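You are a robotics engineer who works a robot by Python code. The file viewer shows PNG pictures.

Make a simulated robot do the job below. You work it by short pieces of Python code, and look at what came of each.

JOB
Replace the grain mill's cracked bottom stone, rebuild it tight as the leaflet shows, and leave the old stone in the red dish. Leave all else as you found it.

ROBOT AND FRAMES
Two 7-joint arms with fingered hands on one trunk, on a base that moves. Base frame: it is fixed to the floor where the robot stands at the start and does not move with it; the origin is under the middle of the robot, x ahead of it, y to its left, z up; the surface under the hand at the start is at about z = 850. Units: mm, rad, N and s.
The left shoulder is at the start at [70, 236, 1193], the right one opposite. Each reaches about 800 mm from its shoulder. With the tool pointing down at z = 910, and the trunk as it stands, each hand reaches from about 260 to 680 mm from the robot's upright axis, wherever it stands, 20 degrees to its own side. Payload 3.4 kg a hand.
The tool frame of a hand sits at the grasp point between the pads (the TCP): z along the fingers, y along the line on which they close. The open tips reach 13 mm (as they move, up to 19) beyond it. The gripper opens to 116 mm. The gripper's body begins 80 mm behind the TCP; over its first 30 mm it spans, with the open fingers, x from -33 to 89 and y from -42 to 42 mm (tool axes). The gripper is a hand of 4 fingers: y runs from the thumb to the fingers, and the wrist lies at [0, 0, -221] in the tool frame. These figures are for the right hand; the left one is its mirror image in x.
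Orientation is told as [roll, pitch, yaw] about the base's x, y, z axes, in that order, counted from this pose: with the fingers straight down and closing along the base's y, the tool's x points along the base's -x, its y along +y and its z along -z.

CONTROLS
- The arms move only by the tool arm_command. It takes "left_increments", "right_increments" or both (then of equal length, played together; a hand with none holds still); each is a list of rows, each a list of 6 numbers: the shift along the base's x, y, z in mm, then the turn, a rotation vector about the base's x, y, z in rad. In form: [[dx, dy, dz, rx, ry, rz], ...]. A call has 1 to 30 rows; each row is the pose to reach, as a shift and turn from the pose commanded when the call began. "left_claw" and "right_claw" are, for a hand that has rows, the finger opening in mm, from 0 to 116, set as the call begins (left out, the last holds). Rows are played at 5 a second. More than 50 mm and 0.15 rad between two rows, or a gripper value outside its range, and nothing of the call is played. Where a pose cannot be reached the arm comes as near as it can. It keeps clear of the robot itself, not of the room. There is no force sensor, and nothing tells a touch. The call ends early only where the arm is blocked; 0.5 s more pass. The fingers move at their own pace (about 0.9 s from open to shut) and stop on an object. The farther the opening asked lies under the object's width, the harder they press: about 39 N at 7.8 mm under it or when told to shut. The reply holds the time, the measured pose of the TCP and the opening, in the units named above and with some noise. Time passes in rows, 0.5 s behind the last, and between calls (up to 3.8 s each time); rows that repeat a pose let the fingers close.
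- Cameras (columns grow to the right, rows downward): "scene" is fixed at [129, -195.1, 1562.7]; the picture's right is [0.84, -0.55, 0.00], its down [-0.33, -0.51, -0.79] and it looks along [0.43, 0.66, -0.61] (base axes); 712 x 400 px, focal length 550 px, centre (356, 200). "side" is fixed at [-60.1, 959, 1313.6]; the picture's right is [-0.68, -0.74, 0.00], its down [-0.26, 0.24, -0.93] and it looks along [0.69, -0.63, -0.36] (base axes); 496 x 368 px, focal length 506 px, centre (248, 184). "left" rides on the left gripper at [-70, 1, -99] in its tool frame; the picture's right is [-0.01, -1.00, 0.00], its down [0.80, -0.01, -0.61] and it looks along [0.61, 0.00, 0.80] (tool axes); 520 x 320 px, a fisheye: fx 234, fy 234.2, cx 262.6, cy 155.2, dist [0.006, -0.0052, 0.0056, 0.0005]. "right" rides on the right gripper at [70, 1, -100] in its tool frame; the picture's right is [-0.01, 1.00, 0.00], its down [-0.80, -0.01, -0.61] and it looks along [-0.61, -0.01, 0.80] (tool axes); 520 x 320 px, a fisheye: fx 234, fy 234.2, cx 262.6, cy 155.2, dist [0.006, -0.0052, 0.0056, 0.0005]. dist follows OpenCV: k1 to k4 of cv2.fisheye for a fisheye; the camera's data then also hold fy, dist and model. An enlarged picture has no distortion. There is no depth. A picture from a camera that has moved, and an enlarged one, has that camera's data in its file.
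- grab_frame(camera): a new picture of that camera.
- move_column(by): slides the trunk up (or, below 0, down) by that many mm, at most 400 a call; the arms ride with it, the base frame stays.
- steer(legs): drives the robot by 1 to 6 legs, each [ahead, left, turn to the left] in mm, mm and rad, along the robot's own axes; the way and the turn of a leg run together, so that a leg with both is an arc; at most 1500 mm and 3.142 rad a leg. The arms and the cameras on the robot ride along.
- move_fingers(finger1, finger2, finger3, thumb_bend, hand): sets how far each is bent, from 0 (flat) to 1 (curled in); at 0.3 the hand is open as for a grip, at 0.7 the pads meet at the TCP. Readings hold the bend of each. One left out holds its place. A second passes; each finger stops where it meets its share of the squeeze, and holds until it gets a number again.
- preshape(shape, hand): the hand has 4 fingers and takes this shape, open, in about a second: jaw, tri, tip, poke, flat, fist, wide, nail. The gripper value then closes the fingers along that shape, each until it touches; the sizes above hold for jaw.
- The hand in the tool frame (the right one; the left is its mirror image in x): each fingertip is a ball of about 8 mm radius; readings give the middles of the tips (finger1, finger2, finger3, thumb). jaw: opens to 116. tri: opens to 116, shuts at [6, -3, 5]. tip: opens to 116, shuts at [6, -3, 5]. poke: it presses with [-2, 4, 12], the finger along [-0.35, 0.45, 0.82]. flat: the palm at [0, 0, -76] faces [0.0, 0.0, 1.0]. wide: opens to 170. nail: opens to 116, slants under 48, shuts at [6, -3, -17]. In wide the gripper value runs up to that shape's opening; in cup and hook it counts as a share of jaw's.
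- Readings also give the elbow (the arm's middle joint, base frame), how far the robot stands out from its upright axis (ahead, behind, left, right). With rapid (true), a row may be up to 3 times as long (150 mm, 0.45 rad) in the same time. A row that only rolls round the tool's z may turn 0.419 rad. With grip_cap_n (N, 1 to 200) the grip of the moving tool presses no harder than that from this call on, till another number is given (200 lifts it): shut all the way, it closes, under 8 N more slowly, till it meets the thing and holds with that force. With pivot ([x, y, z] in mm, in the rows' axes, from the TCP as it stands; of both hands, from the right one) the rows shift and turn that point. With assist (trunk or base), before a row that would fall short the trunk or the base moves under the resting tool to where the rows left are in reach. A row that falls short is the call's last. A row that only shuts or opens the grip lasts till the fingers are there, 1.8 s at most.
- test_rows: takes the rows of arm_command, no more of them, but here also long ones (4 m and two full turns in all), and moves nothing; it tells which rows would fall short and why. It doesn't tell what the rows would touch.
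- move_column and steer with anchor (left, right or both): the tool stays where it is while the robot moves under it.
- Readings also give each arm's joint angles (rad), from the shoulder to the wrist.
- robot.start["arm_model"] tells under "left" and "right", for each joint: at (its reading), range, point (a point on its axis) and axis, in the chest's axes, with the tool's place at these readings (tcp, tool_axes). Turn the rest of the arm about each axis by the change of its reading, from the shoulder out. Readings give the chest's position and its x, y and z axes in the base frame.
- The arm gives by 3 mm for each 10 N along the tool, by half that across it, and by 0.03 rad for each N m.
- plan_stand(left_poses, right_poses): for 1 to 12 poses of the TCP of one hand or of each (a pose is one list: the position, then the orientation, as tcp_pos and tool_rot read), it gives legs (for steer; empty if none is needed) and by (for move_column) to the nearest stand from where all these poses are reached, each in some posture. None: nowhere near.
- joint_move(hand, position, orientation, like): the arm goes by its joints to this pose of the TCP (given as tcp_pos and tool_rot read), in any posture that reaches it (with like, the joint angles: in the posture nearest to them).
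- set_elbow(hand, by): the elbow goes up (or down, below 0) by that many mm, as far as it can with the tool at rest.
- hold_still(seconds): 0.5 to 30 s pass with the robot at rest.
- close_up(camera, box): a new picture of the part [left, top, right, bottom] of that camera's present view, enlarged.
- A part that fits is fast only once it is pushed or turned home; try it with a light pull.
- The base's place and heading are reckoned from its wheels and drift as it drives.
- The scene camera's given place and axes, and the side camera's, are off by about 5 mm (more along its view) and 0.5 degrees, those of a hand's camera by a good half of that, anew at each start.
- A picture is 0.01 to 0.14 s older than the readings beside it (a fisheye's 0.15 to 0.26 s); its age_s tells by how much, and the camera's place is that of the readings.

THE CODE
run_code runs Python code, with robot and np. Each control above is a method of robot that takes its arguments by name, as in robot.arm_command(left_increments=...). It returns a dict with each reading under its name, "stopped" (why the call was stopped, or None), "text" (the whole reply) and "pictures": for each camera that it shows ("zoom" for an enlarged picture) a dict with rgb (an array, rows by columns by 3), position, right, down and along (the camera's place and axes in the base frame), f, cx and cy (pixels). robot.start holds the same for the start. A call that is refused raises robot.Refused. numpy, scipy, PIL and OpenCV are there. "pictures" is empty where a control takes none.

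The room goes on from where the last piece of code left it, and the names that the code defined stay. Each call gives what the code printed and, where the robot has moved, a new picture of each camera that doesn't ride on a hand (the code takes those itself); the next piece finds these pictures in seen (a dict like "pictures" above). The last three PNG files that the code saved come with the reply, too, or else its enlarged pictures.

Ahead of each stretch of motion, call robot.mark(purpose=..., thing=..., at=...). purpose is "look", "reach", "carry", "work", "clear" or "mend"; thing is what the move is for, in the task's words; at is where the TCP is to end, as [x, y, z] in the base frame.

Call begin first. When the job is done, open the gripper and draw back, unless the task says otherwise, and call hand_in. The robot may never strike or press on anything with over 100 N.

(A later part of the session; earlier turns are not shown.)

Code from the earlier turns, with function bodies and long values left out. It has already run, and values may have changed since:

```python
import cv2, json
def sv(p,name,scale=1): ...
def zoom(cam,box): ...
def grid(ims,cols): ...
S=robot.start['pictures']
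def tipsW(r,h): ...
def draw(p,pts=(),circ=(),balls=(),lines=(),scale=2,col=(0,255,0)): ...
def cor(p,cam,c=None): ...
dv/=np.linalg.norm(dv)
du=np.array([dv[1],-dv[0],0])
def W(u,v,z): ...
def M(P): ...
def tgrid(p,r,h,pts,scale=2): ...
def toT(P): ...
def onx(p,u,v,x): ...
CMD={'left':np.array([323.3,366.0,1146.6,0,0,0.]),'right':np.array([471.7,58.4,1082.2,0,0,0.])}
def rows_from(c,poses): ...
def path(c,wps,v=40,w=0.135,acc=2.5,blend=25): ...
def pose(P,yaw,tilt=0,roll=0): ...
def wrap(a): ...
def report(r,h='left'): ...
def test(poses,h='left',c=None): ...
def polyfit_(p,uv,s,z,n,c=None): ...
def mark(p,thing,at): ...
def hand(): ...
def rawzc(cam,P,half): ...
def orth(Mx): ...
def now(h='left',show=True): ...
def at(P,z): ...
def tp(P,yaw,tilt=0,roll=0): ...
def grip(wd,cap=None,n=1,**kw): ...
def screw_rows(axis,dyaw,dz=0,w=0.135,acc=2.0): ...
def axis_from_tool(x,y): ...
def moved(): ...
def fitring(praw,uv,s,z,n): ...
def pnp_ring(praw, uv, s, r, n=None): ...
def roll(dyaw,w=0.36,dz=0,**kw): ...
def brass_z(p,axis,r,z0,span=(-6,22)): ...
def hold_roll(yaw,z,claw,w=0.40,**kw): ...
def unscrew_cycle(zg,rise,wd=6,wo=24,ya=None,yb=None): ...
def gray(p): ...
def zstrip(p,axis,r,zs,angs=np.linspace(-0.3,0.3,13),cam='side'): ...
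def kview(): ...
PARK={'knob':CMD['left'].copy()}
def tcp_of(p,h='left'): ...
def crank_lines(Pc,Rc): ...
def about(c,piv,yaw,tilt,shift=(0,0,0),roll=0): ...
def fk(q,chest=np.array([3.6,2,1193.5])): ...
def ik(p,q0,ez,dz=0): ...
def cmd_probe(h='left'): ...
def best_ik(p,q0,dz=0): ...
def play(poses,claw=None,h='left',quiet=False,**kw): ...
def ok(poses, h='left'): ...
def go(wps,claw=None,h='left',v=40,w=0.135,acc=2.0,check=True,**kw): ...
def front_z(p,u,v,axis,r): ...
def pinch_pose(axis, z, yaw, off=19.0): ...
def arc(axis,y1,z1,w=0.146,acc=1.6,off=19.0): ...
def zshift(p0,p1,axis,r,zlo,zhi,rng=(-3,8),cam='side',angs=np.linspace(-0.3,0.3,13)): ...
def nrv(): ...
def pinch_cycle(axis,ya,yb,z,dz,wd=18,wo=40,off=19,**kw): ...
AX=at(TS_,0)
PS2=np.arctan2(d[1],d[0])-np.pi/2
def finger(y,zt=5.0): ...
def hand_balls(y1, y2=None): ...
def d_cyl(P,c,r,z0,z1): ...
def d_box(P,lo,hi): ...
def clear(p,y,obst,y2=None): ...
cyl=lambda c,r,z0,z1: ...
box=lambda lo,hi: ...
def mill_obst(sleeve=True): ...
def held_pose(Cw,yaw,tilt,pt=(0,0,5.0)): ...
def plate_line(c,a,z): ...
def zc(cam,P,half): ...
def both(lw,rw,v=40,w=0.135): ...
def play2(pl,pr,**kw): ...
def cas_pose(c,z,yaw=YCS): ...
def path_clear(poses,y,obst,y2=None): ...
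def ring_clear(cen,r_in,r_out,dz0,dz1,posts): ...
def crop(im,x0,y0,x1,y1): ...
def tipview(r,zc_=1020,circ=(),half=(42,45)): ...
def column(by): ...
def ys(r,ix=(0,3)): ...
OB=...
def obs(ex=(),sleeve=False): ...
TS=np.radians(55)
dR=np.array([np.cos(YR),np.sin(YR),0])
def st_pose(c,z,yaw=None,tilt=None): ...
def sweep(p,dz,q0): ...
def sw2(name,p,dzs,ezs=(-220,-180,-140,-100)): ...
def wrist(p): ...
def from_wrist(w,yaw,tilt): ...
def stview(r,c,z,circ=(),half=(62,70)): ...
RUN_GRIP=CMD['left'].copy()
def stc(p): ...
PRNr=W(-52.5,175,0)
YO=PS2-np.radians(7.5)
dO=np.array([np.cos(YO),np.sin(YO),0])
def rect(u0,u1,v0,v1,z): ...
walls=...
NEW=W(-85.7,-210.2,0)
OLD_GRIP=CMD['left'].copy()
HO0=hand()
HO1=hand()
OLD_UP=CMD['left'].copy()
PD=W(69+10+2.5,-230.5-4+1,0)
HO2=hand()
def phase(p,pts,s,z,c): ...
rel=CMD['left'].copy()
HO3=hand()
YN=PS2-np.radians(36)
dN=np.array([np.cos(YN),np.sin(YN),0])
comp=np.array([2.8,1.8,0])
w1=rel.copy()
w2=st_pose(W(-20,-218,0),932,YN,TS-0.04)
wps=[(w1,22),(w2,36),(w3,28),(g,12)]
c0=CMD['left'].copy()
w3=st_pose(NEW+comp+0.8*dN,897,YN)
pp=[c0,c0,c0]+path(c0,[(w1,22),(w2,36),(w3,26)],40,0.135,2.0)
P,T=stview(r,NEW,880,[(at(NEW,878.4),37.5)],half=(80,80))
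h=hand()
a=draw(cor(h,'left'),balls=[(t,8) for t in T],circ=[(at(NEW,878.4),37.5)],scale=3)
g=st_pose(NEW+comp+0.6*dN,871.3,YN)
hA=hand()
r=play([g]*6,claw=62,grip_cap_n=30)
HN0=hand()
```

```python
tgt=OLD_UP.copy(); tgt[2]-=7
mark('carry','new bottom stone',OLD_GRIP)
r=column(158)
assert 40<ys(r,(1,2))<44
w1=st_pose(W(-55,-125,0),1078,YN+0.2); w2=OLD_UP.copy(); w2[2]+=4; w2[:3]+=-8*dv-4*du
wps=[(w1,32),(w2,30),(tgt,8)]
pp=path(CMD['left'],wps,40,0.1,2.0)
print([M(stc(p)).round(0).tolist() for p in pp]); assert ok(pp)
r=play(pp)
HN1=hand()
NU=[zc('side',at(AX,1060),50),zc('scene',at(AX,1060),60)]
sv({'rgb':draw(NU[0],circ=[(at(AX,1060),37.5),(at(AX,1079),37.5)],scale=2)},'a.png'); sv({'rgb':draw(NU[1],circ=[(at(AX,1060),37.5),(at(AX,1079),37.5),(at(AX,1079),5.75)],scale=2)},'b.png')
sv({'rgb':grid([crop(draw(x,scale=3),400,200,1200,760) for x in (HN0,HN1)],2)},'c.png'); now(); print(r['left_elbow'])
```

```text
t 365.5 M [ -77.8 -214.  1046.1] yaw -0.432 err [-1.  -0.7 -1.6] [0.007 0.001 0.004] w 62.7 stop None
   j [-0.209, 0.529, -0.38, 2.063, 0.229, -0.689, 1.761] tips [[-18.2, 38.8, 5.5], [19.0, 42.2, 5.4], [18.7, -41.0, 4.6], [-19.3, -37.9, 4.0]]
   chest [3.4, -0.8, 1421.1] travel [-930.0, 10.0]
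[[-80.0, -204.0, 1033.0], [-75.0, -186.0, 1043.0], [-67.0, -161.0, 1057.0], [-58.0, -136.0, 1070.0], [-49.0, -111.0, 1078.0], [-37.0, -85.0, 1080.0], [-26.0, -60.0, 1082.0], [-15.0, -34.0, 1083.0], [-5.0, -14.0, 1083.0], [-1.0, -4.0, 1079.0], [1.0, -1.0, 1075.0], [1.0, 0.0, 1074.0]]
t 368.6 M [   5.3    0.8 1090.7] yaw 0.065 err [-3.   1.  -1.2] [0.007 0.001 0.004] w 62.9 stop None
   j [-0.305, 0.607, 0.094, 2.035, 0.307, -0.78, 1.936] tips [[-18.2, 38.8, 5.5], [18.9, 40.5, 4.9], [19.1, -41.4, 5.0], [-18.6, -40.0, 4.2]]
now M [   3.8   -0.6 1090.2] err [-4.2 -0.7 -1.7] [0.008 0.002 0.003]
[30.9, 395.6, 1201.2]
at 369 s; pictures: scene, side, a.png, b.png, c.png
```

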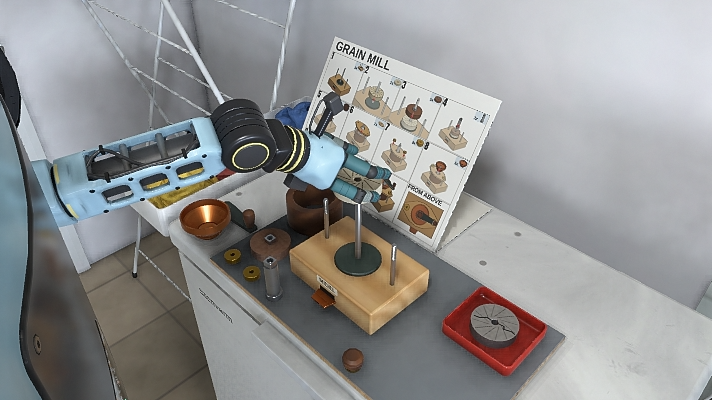

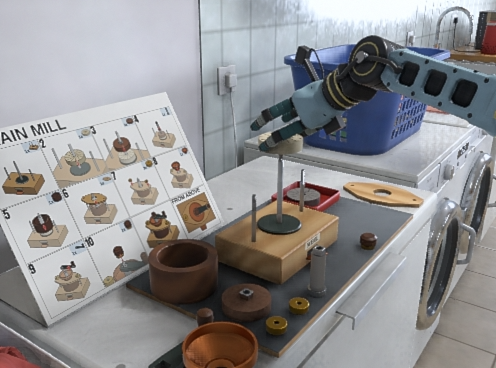

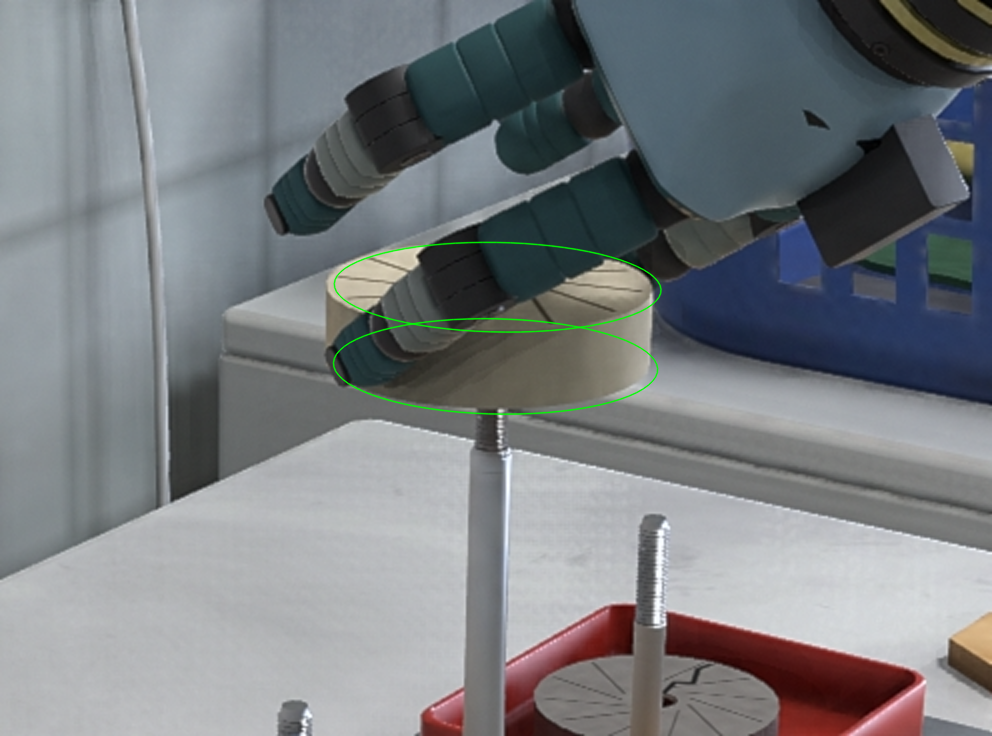

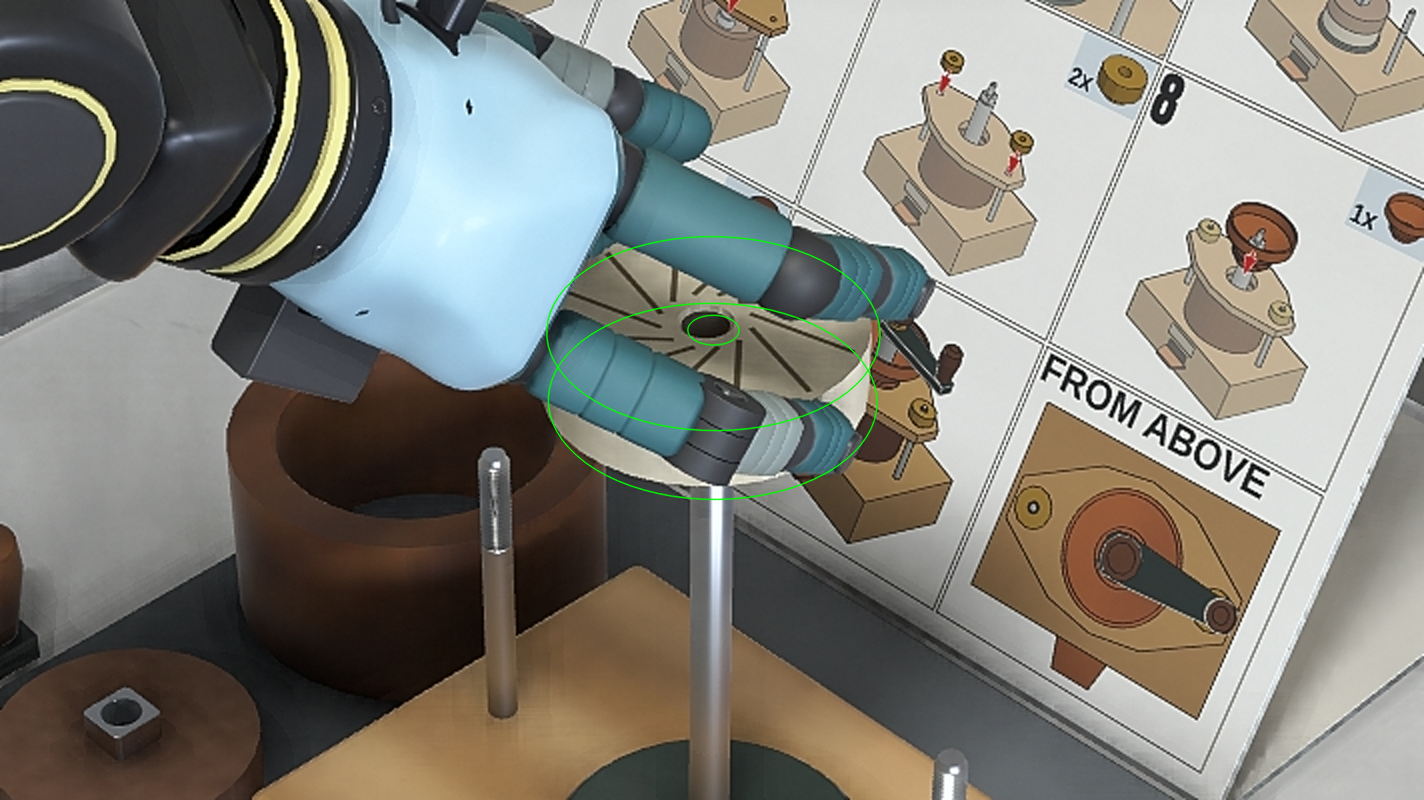

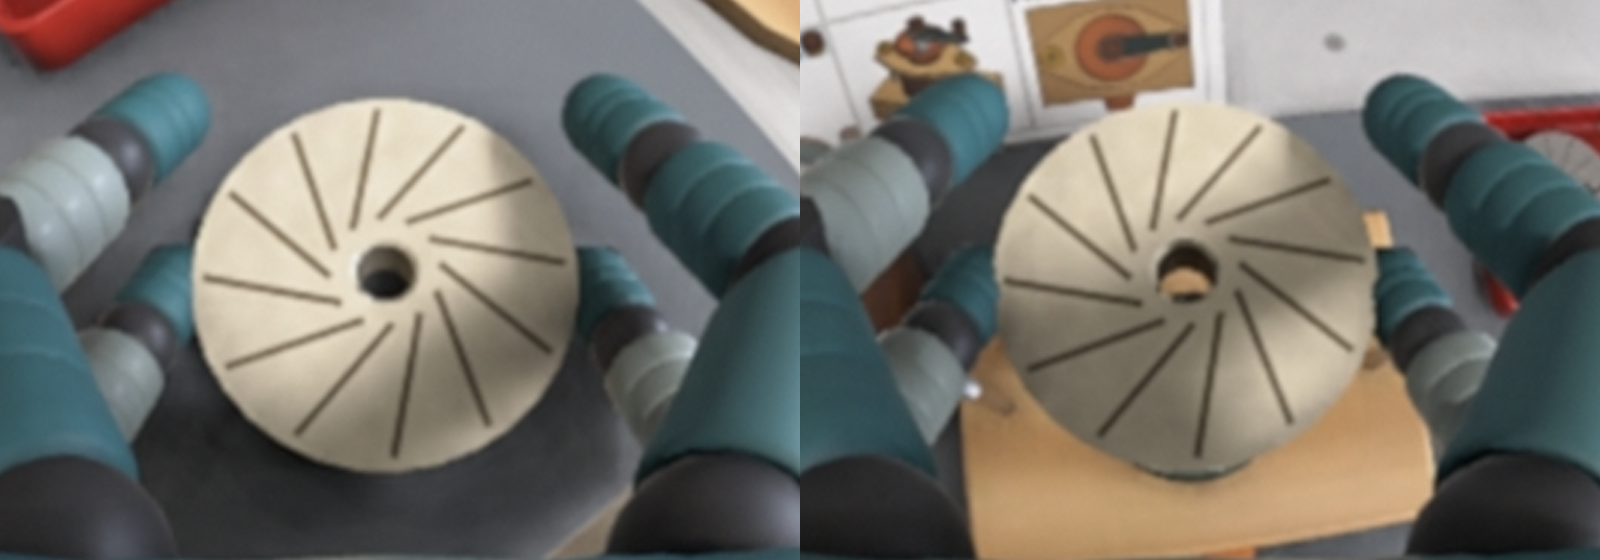

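```python
def offs(s_side,s_scene):
    A=np.array([[S['side']['right']@du,S['side']['right']@dv],[S['scene']['right']@du,S['scene']['right']@dv]],float)
    return np.linalg.solve(A,[s_side,s_scene])
print(offs(-1.5,-1.35))
c=CMD['left'].copy(); c[:3]+=-0.3*du-2.3*dv
c1=c.copy(); c1[2]-=1.5; c2=c.copy(); c2[2]-=5; c3=c.copy(); c3[2]-=9.5
r=play([c1,c2,c3])
def alview(zb,zt,rr=37.5,rh=5.75,half=(50,60),zc_=None):
    zc_=zb if zc_ is None else zc_
    Q=[zc('side',at(AX,zc_),half[0]),zc('scene',at(AX,zc_),half[1])]
    ln=[[at(AX,zb-60),at(AX,zb-12)]]
    sv({'rgb':draw(Q[0],circ=[(at(AX,zb),rr),(at(AX,zt),rr)],lines=ln,scale=2)},'a.png'); sv({'rgb':draw(Q[1],circ=[(at(AX,zb),rr),(at(AX,zt),rr),(at(AX,zt),rh)],lines=ln,scale=2)},'b.png'); return Q
Q=alview(1051,1070.4)
hz=zoom('left',[222,117,302,197]); sv(hz,'c.png',1.5); now()
```

```text
[0.298 2.188]
t 369.7 M [   4.8   -2.8 1081.2] yaw 0.065 err [-3.  -0.3 -1.2] [0.007 0.001 0.004] w 62.6 stop None
   j [-0.3, 0.588, 0.079, 2.012, 0.284, -0.761, 1.932] tips [[-18.2, 38.8, 5.5], [18.9, 40.5, 4.9], [19.1, -41.4, 5.0], [-18.6, -40.0, 4.2]]
now M [   3.8   -2.6 1080.5] err [-4.  -0.4 -1.9] [0.008 0.003 0.005]
at 370 s; pictures: scene, side, a.png, b.png, c.png
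```

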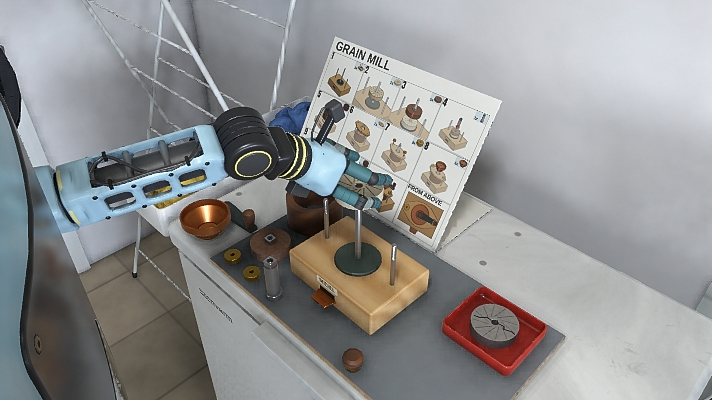

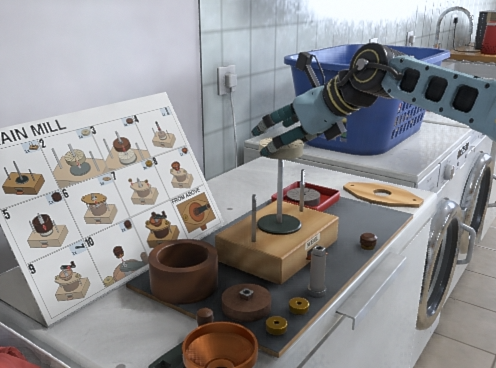

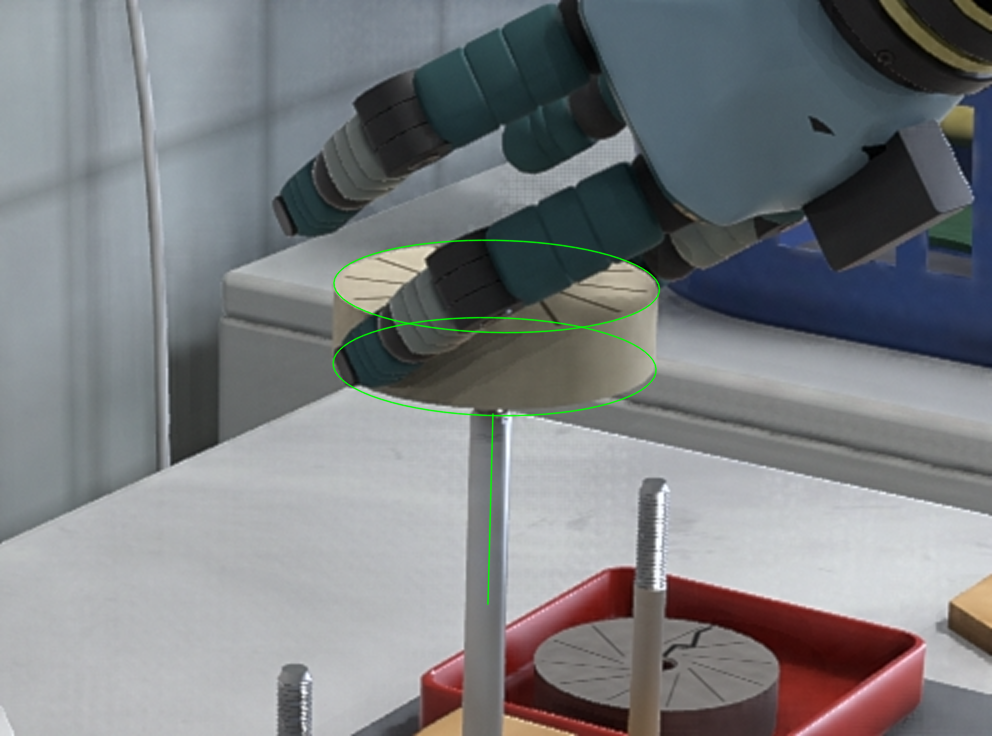

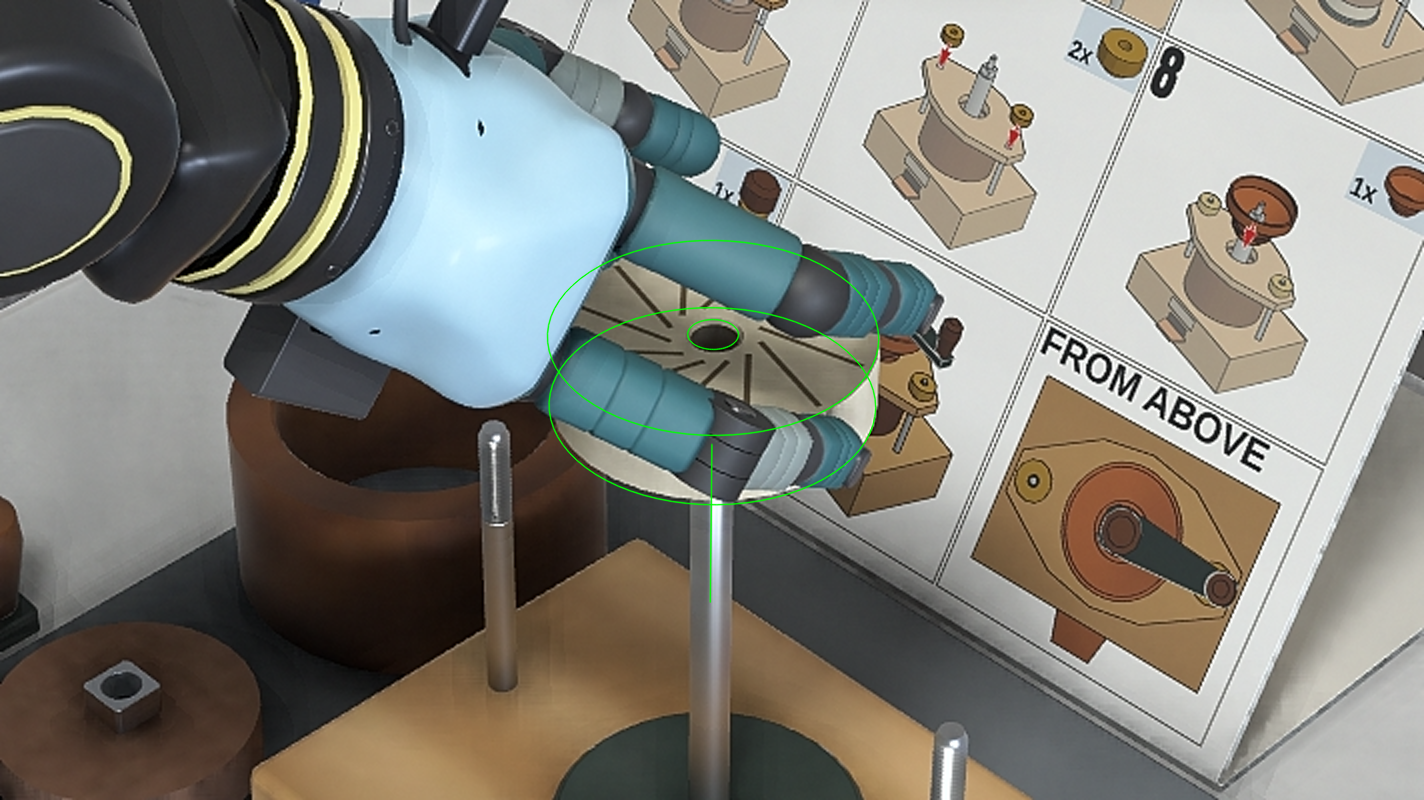

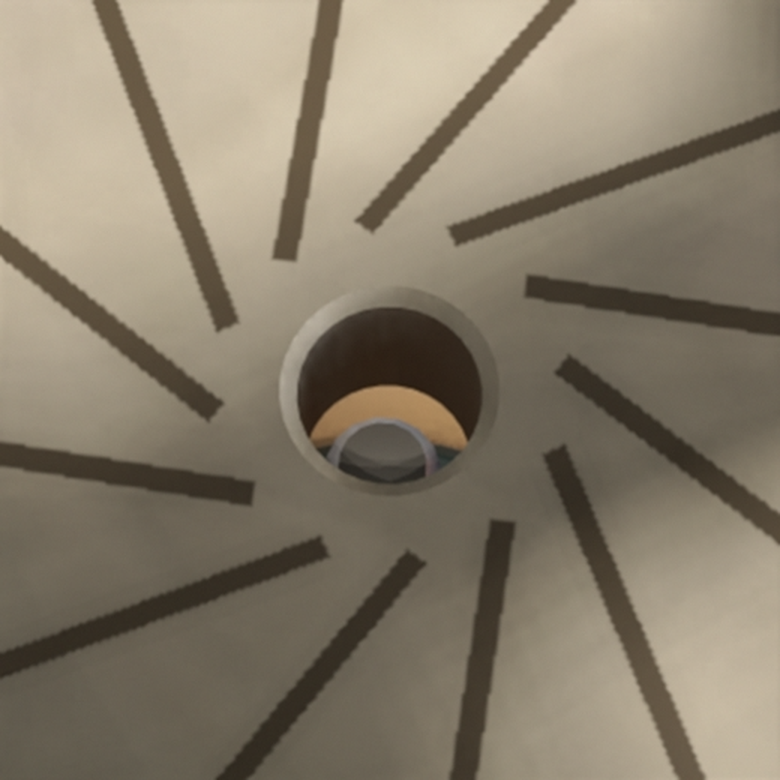

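```python
def shift_px(a,b,bx):
    x0,y0,x1,y1=bx; A=cv2.cvtColor(a['rgb'],cv2.COLOR_RGB2GRAY).astype(np.float32); B=cv2.cvtColor(b['rgb'],cv2.COLOR_RGB2GRAY).astype(np.float32)
    A=cv2.resize(A,None,fx=4,fy=4,interpolation=cv2.INTER_CUBIC); B=cv2.resize(B,None,fx=4,fy=4,interpolation=cv2.INTER_CUBIC)
    m=cv2.matchTemplate(B[4*y0-32:4*y1+32,4*x0-32:4*x1+32],A[4*y0:4*y1,4*x0:4*x1],cv2.TM_CCOEFF_NORMED); _,mx,_,loc=cv2.minMaxLoc(m)
    return (loc[0]-32)/4,(loc[1]-32)/4,round(mx,2)
HN2=hand()
r=column(-22)
HN3=hand(); sh=[shift_px(HN2,HN3,b) for b in ((208,135,245,185),(280,135,315,185),(240,180,285,215))]; print(sh)
if max(abs(s[0])+abs(s[1]) for s in sh)<2.0:
    r=column(-104)
HN4=hand(); print([shift_px(HN2,HN4,b) for b in ((208,135,245,185),(280,135,315,185),(240,180,285,215))])
zb=CMD['left'][2]-c3[2]+1051.5; print(zb)
Q=alview(zb,zb+19.4,zc_=zb+10)
sv({'rgb':grid([crop(draw(x,scale=3),400,200,1200,760) for x in (HN2,HN4)],2)},'c.png'); now()
```

```text
t 370.8 M [   4.7   -3.1 1059.4] yaw 0.065 err [-3.  -0.7 -1. ] [0.006 0.001 0.002] w 62.6 stop None
   j [-0.304, 0.599, 0.07, 2.009, 0.279, -0.752, 1.95] tips [[-18.2, 38.8, 5.5], [18.9, 40.5, 4.9], [19.1, -41.4, 5.0], [-18.6, -40.0, 4.2]]
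   chest [2.4, 1.2, 1402.7] travel [-908.0, 32.0]
[(0.0, 0.0, 1.0), (0.0, 0.0, 0.99), (0.0, 0.0, 0.99)]
t 372.8 M [  4.5  -3.3 954.8] yaw 0.065 err [-3.1 -0.9 -1.6] [0.006 0.001 0.002] w 62.6 stop None
   j [-0.302, 0.597, 0.075, 2.014, 0.284, -0.759, 1.944] tips [[-18.2, 38.8, 5.5], [18.9, 40.5, 4.9], [19.1, -41.4, 5.0], [-18.6, -40.0, 4.2]]
   chest [3.0, 0.6, 1297.9] travel [-804.0, 136.0]
[(-0.25, 0.0, 0.86), (0.75, 0.5, 0.91), (0.0, 0.25, 0.95)]
925.5
now M [  2.4  -1.9 954.4] err [-5.5  0.1 -2. ] [0.01  0.003 0.003]
at 373 s; pictures: scene, side, a.png, b.png, c.png
```

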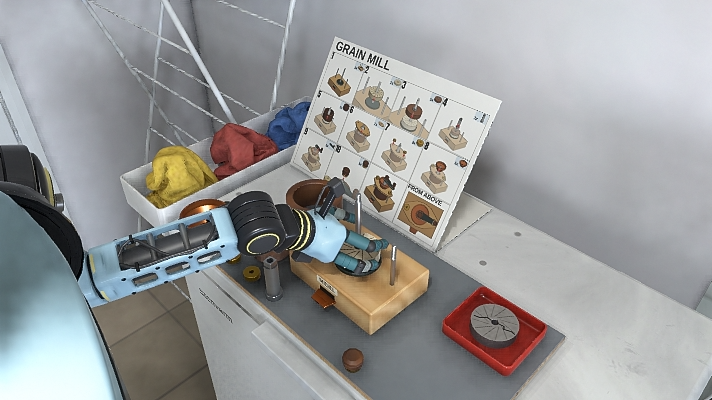

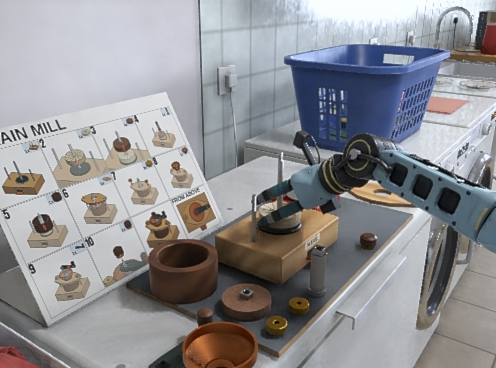

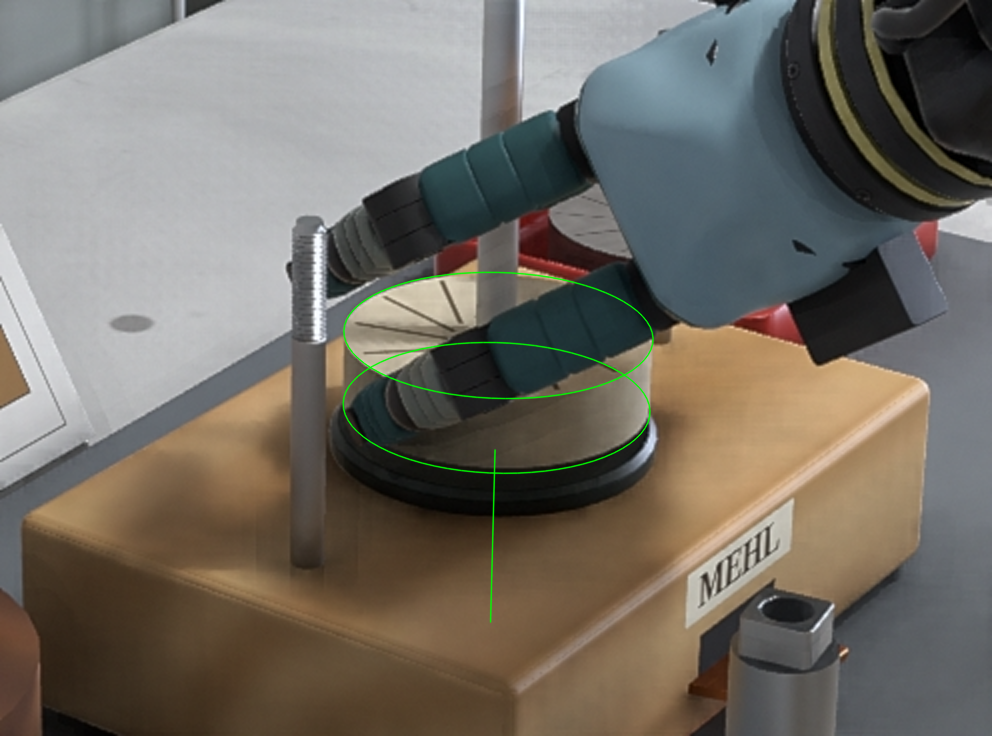

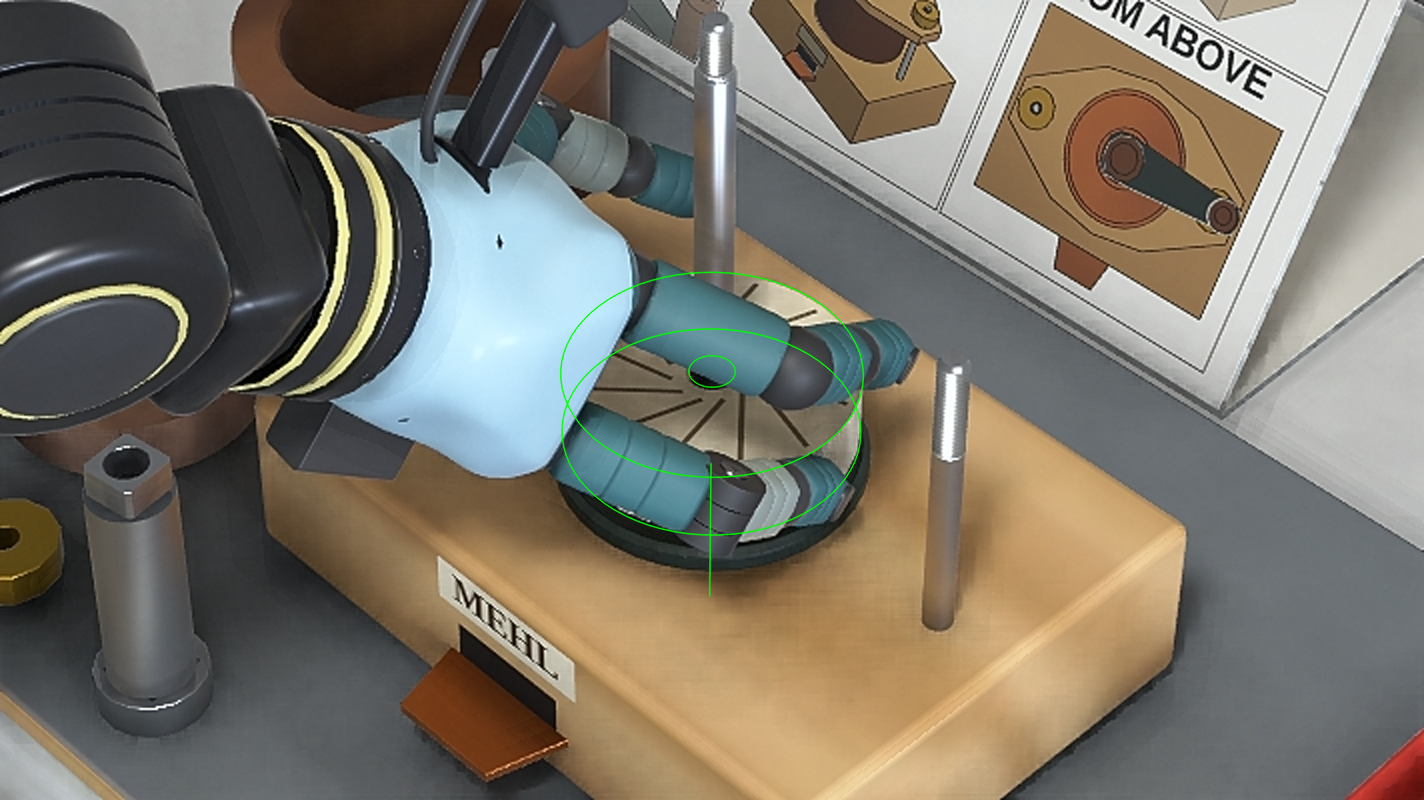

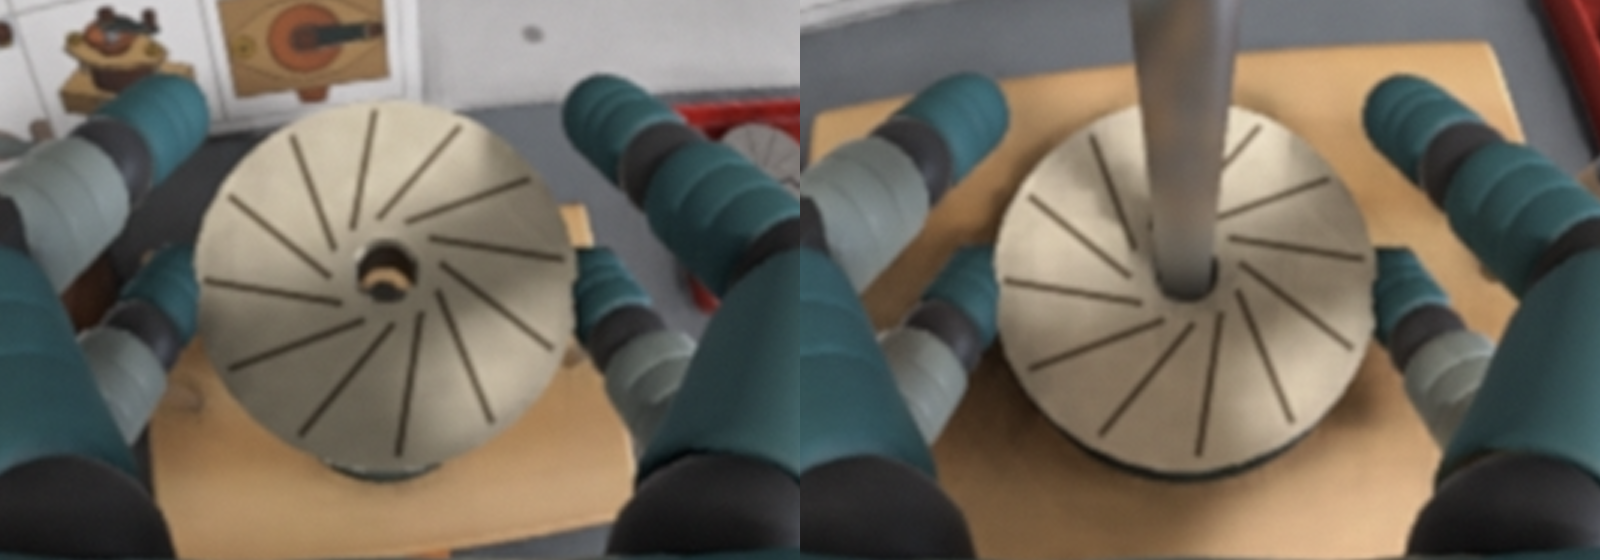

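```python
r=column(-6)
NEW_SET=CMD['left'].copy()
del OB['new']
stones=[('newst',cyl(AX,37.5,921,940.4),None),('seat',cyl(AX,41,914,920.6),None)]
c0=CMD['left'].copy(); cc=stc(c0)
w4=st_pose(cc-14*dO,952,YO); w3=st_pose(cc-50*dO,988,YO); w2=st_pose(W(-62,85,0),1005); w1=st_pose(W(-52,170,0),965)
gR=PARK['runner'].copy(); above=gR.copy(); above[2]+=24
wps=[(w4,16),(w3,26),(w2,34),(w1,38),(above,24)]
pp=[c0,c0,c0]+path(c0,wps,40,0.135,2.0)
print(len(pp),path_clear(pp[3:],51,obs()+stones)[:7]); assert ok(pp)
mark('reach','upper stone',gR)
r=play(pp,claw=86)
P,T=stview(r,PRNr,885,[(at(PRNr,877),37.5)],half=(85,100))
h=hand(); a=draw(cor(h,'left'),balls=[(t,8) for t in T],circ=[(at(PRNr,877),37.5)],scale=3); sv({'rgb':a},'c.png'); now(); print(r['left_elbow'])
```

```text
t 373.5 M [  5.7  -3.6 949. ] yaw 0.065 err [-1.9 -0.9 -1.4] [0.005 0.003 0.001] w 62.6 stop None
   j [-0.302, 0.599, 0.073, 2.011, 0.283, -0.754, 1.948] tips [[-18.2, 38.8, 5.5], [18.9, 40.5, 4.9], [19.1, -41.4, 5.0], [-18.6, -40.0, 4.2]]
   chest [2.0, 0.4, 1291.7] travel [-798.0, 142.0]
17 [(5.0, 'newst', 'tip'), (7.9, 'studL', 'prox'), (9.2, 'seat', 'tip'), (9.5, 'handle', 'tip'), (11.0, 'studR', 'mid'), (12.9, 'base', 'tip'), (13.0, 'runner', 'tip')]
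t 378.2 M [-46.3 173.4 909.1] yaw 0.022 err [-2.8 -0.9 -2.7] [0.001 0.005 0.   ] w 85.8 stop None
   j [-0.763, 0.85, 0.438, 1.726, 1.365, -0.319, 1.112] tips [[-18.8, 51.2, 4.9], [19.1, 50.6, 4.4], [19.5, -50.5, 4.7], [-19.0, -51.7, 4.8]]
[array([-21.8, 220.8, 921.7]), array([-43.8, 224.5, 891. ]), array([-63.3, 125.3, 890.4]), array([-41.6, 119.8, 921.8])] pinch [-53.5 174.9 890.7]
now M [-47.9 172.8 910.3] err [-4.3 -1.9 -1.6] [0.002 0.004 0.   ]
[-30.1, 450.5, 1147.1]
at 378 s; pictures: scene, side, a.png, b.png, c.png
```

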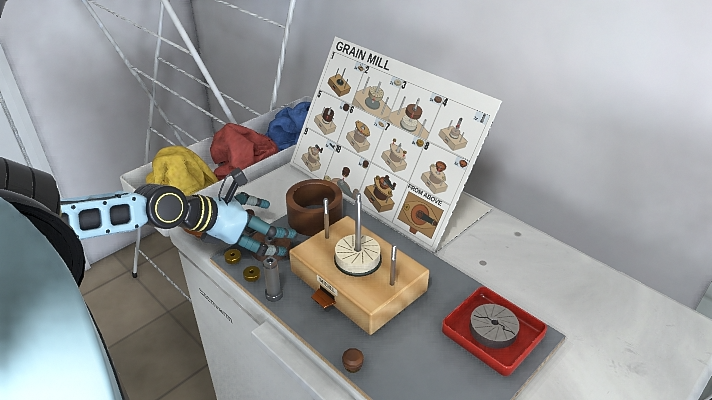

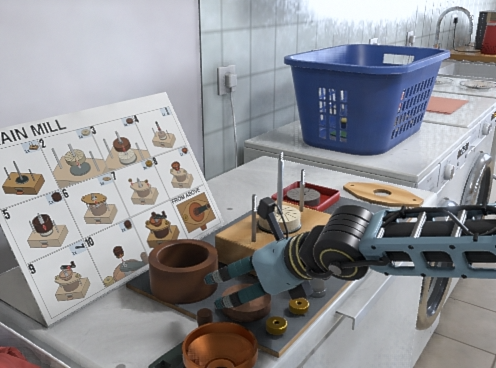

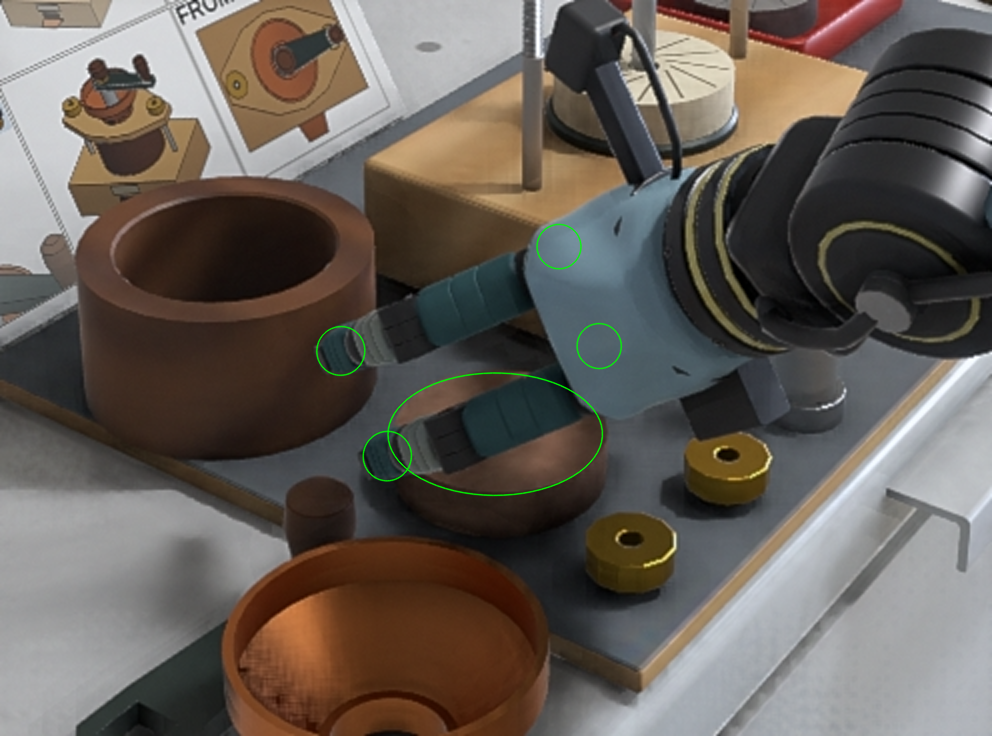

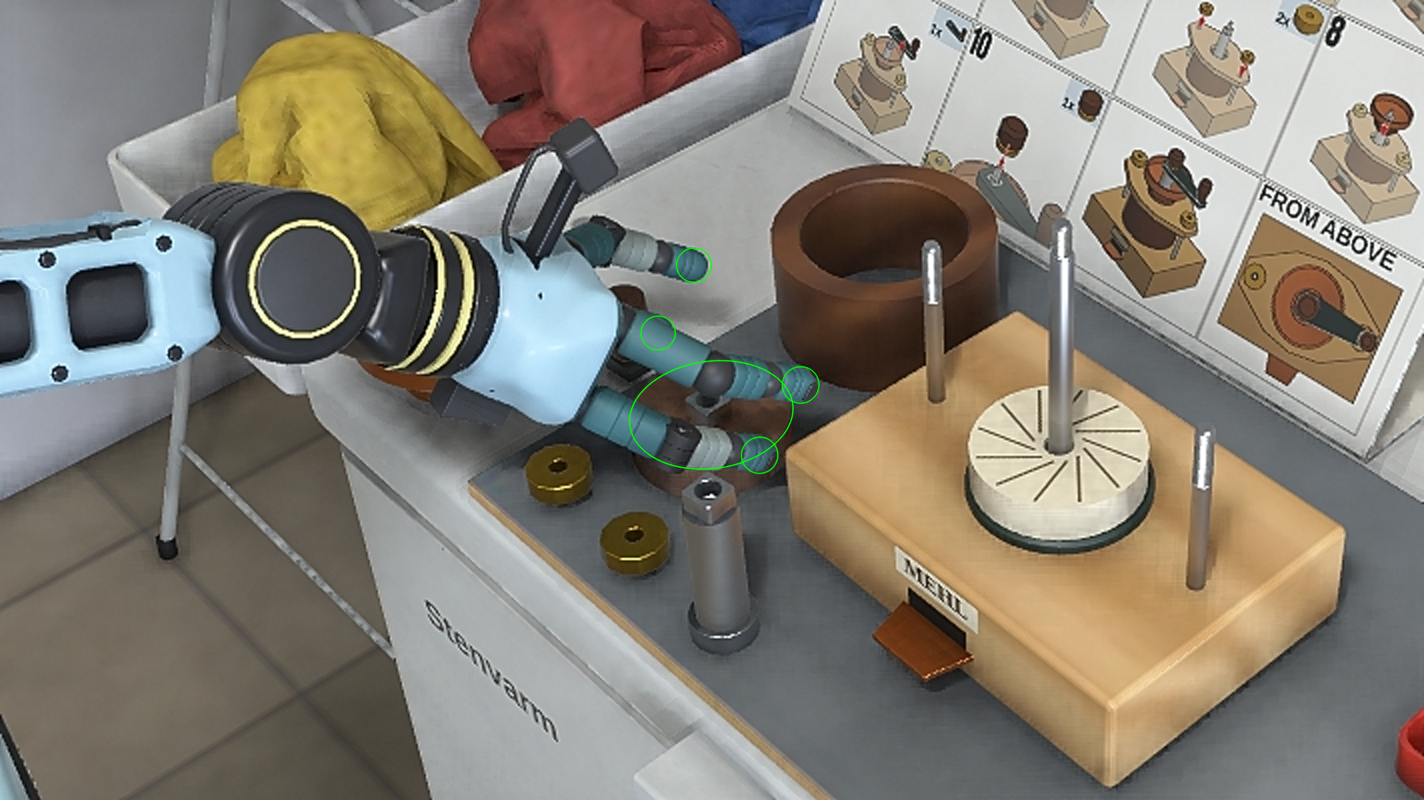

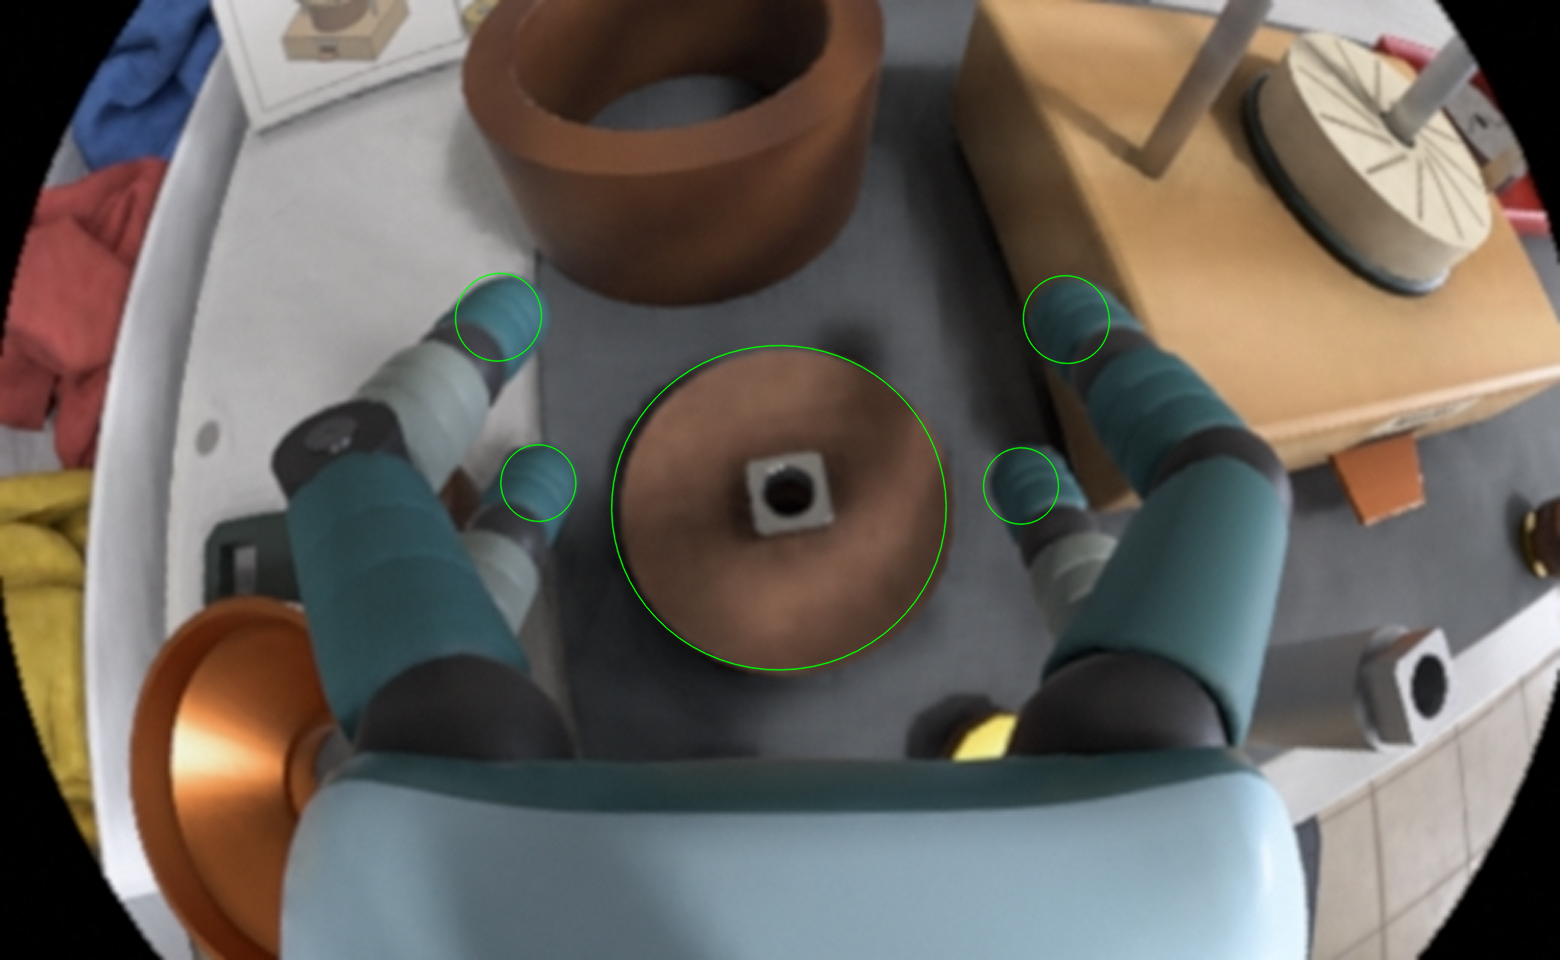

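```python
gR=PARK['runner'].copy(); gR[2]+=2.0; gR[:3]+=0.8*dR
r=go([(gR,10)])
r=play([gR]*6,claw=62,grip_cap_n=30)
print('half gap',ys(r,(1,2))); assert 40<ys(r,(1,2))<44
HR4=hand()
mark('carry','upper stone',RUN_GRIP)
r=column(134); assert 40<ys(r,(1,2))<44
zR=stc(gR)[2]   # commanded pinch height with the stone's bottom at 859
print(zR)
cN=stc(NEW_SET)
zt=zR+(1061-859)+0.7
tgt=st_pose(cN+0.8*dv,zt,YO)
w1=st_pose(W(-48,125,0),zt-8); w2=st_pose(cN+10*dv-5*du,zt+11,YO)
wps=[(w1,32),(w2,30),(tgt,8)]
pp=path(CMD['left'],wps,40,0.1,2.0)
print([M(stc(p)).round(0).tolist() for p in pp]); assert ok(pp)
r=play(pp)
HR5=hand()
Q=alview(1061,1079)
sv({'rgb':grid([crop(draw(x,scale=3),400,200,1200,760) for x in (HR4,HR5)],2)},'c.png'); now(); print(r['left_elbow'])
```

```text
t 379.5 M [-45.4 171.7 888.7] yaw 0.022 err [-2.4 -2.4 -1.1] [ 0.001  0.005 -0.001] w 85.8 stop None
   j [-0.705, 0.845, 0.363, 1.656, 1.442, -0.286, 1.007] tips [[-18.8, 51.2, 4.9], [19.1, 50.6, 4.4], [19.5, -50.5, 4.7], [-19.0, -51.7, 4.8]]
t 383.3 M [-45.6 173.8 888.6] yaw 0.022 err [-3.  -0.4 -1.2] [0.001 0.005 0.   ] w 63.5 stop None
   j [-0.705, 0.845, 0.365, 1.66, 1.431, -0.286, 1.018] tips [[-19.6, 39.8, 4.7], [19.0, 42.7, 5.9], [19.3, -41.6, 5.2], [-19.1, -38.8, 3.8]]
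half gap 42.150000000000006
t 385.7 M [ -45.1  172.6 1023.2] yaw 0.022 err [-2.3 -1.5 -0.6] [0.001 0.005 0.   ] w 63.4 stop None
   j [-0.714, 0.855, 0.36, 1.66, 1.44, -0.274, 1.019] tips [[-19.6, 39.8, 4.7], [19.0, 41.0, 5.3], [19.3, -41.6, 5.2], [-19.1, -38.8, 3.8]]
   chest [1.6, 1.8, 1424.3] travel [-932.0, 8.0]
871.4000000000001
[[-49.0, 170.0, 1011.0], [-49.0, 156.0, 1028.0], [-48.0, 136.0, 1051.0], [-43.0, 113.0, 1066.0], [-34.0, 87.0, 1072.0], [-24.0, 61.0, 1077.0], [-14.0, 34.0, 1081.0], [-6.0, 13.0, 1082.0], [-1.0, 3.0, 1079.0], [0.0, -0.0, 1075.0], [1.0, -1.0, 1074.0]]
t 388.6 M [   3.6   -4.  1091.5] yaw 0.065 err [-3.7 -2.6 -1. ] [0.001 0.006 0.007] w 63.1 stop None
   j [-0.279, 0.463, 0.15, 2.037, 0.321, -0.829, 1.775] tips [[-19.6, 39.8, 4.7], [19.0, 41.0, 5.3], [18.6, -41.3, 4.8], [-19.1, -38.8, 3.8]]
now M [   3.3   -4.4 1089.9] err [-3.9 -3.  -2.6] [0.004 0.006 0.006]
[30.4, 362.6, 1183.6]
at 389 s; pictures: scene, side, a.png, b.png, c.png
```

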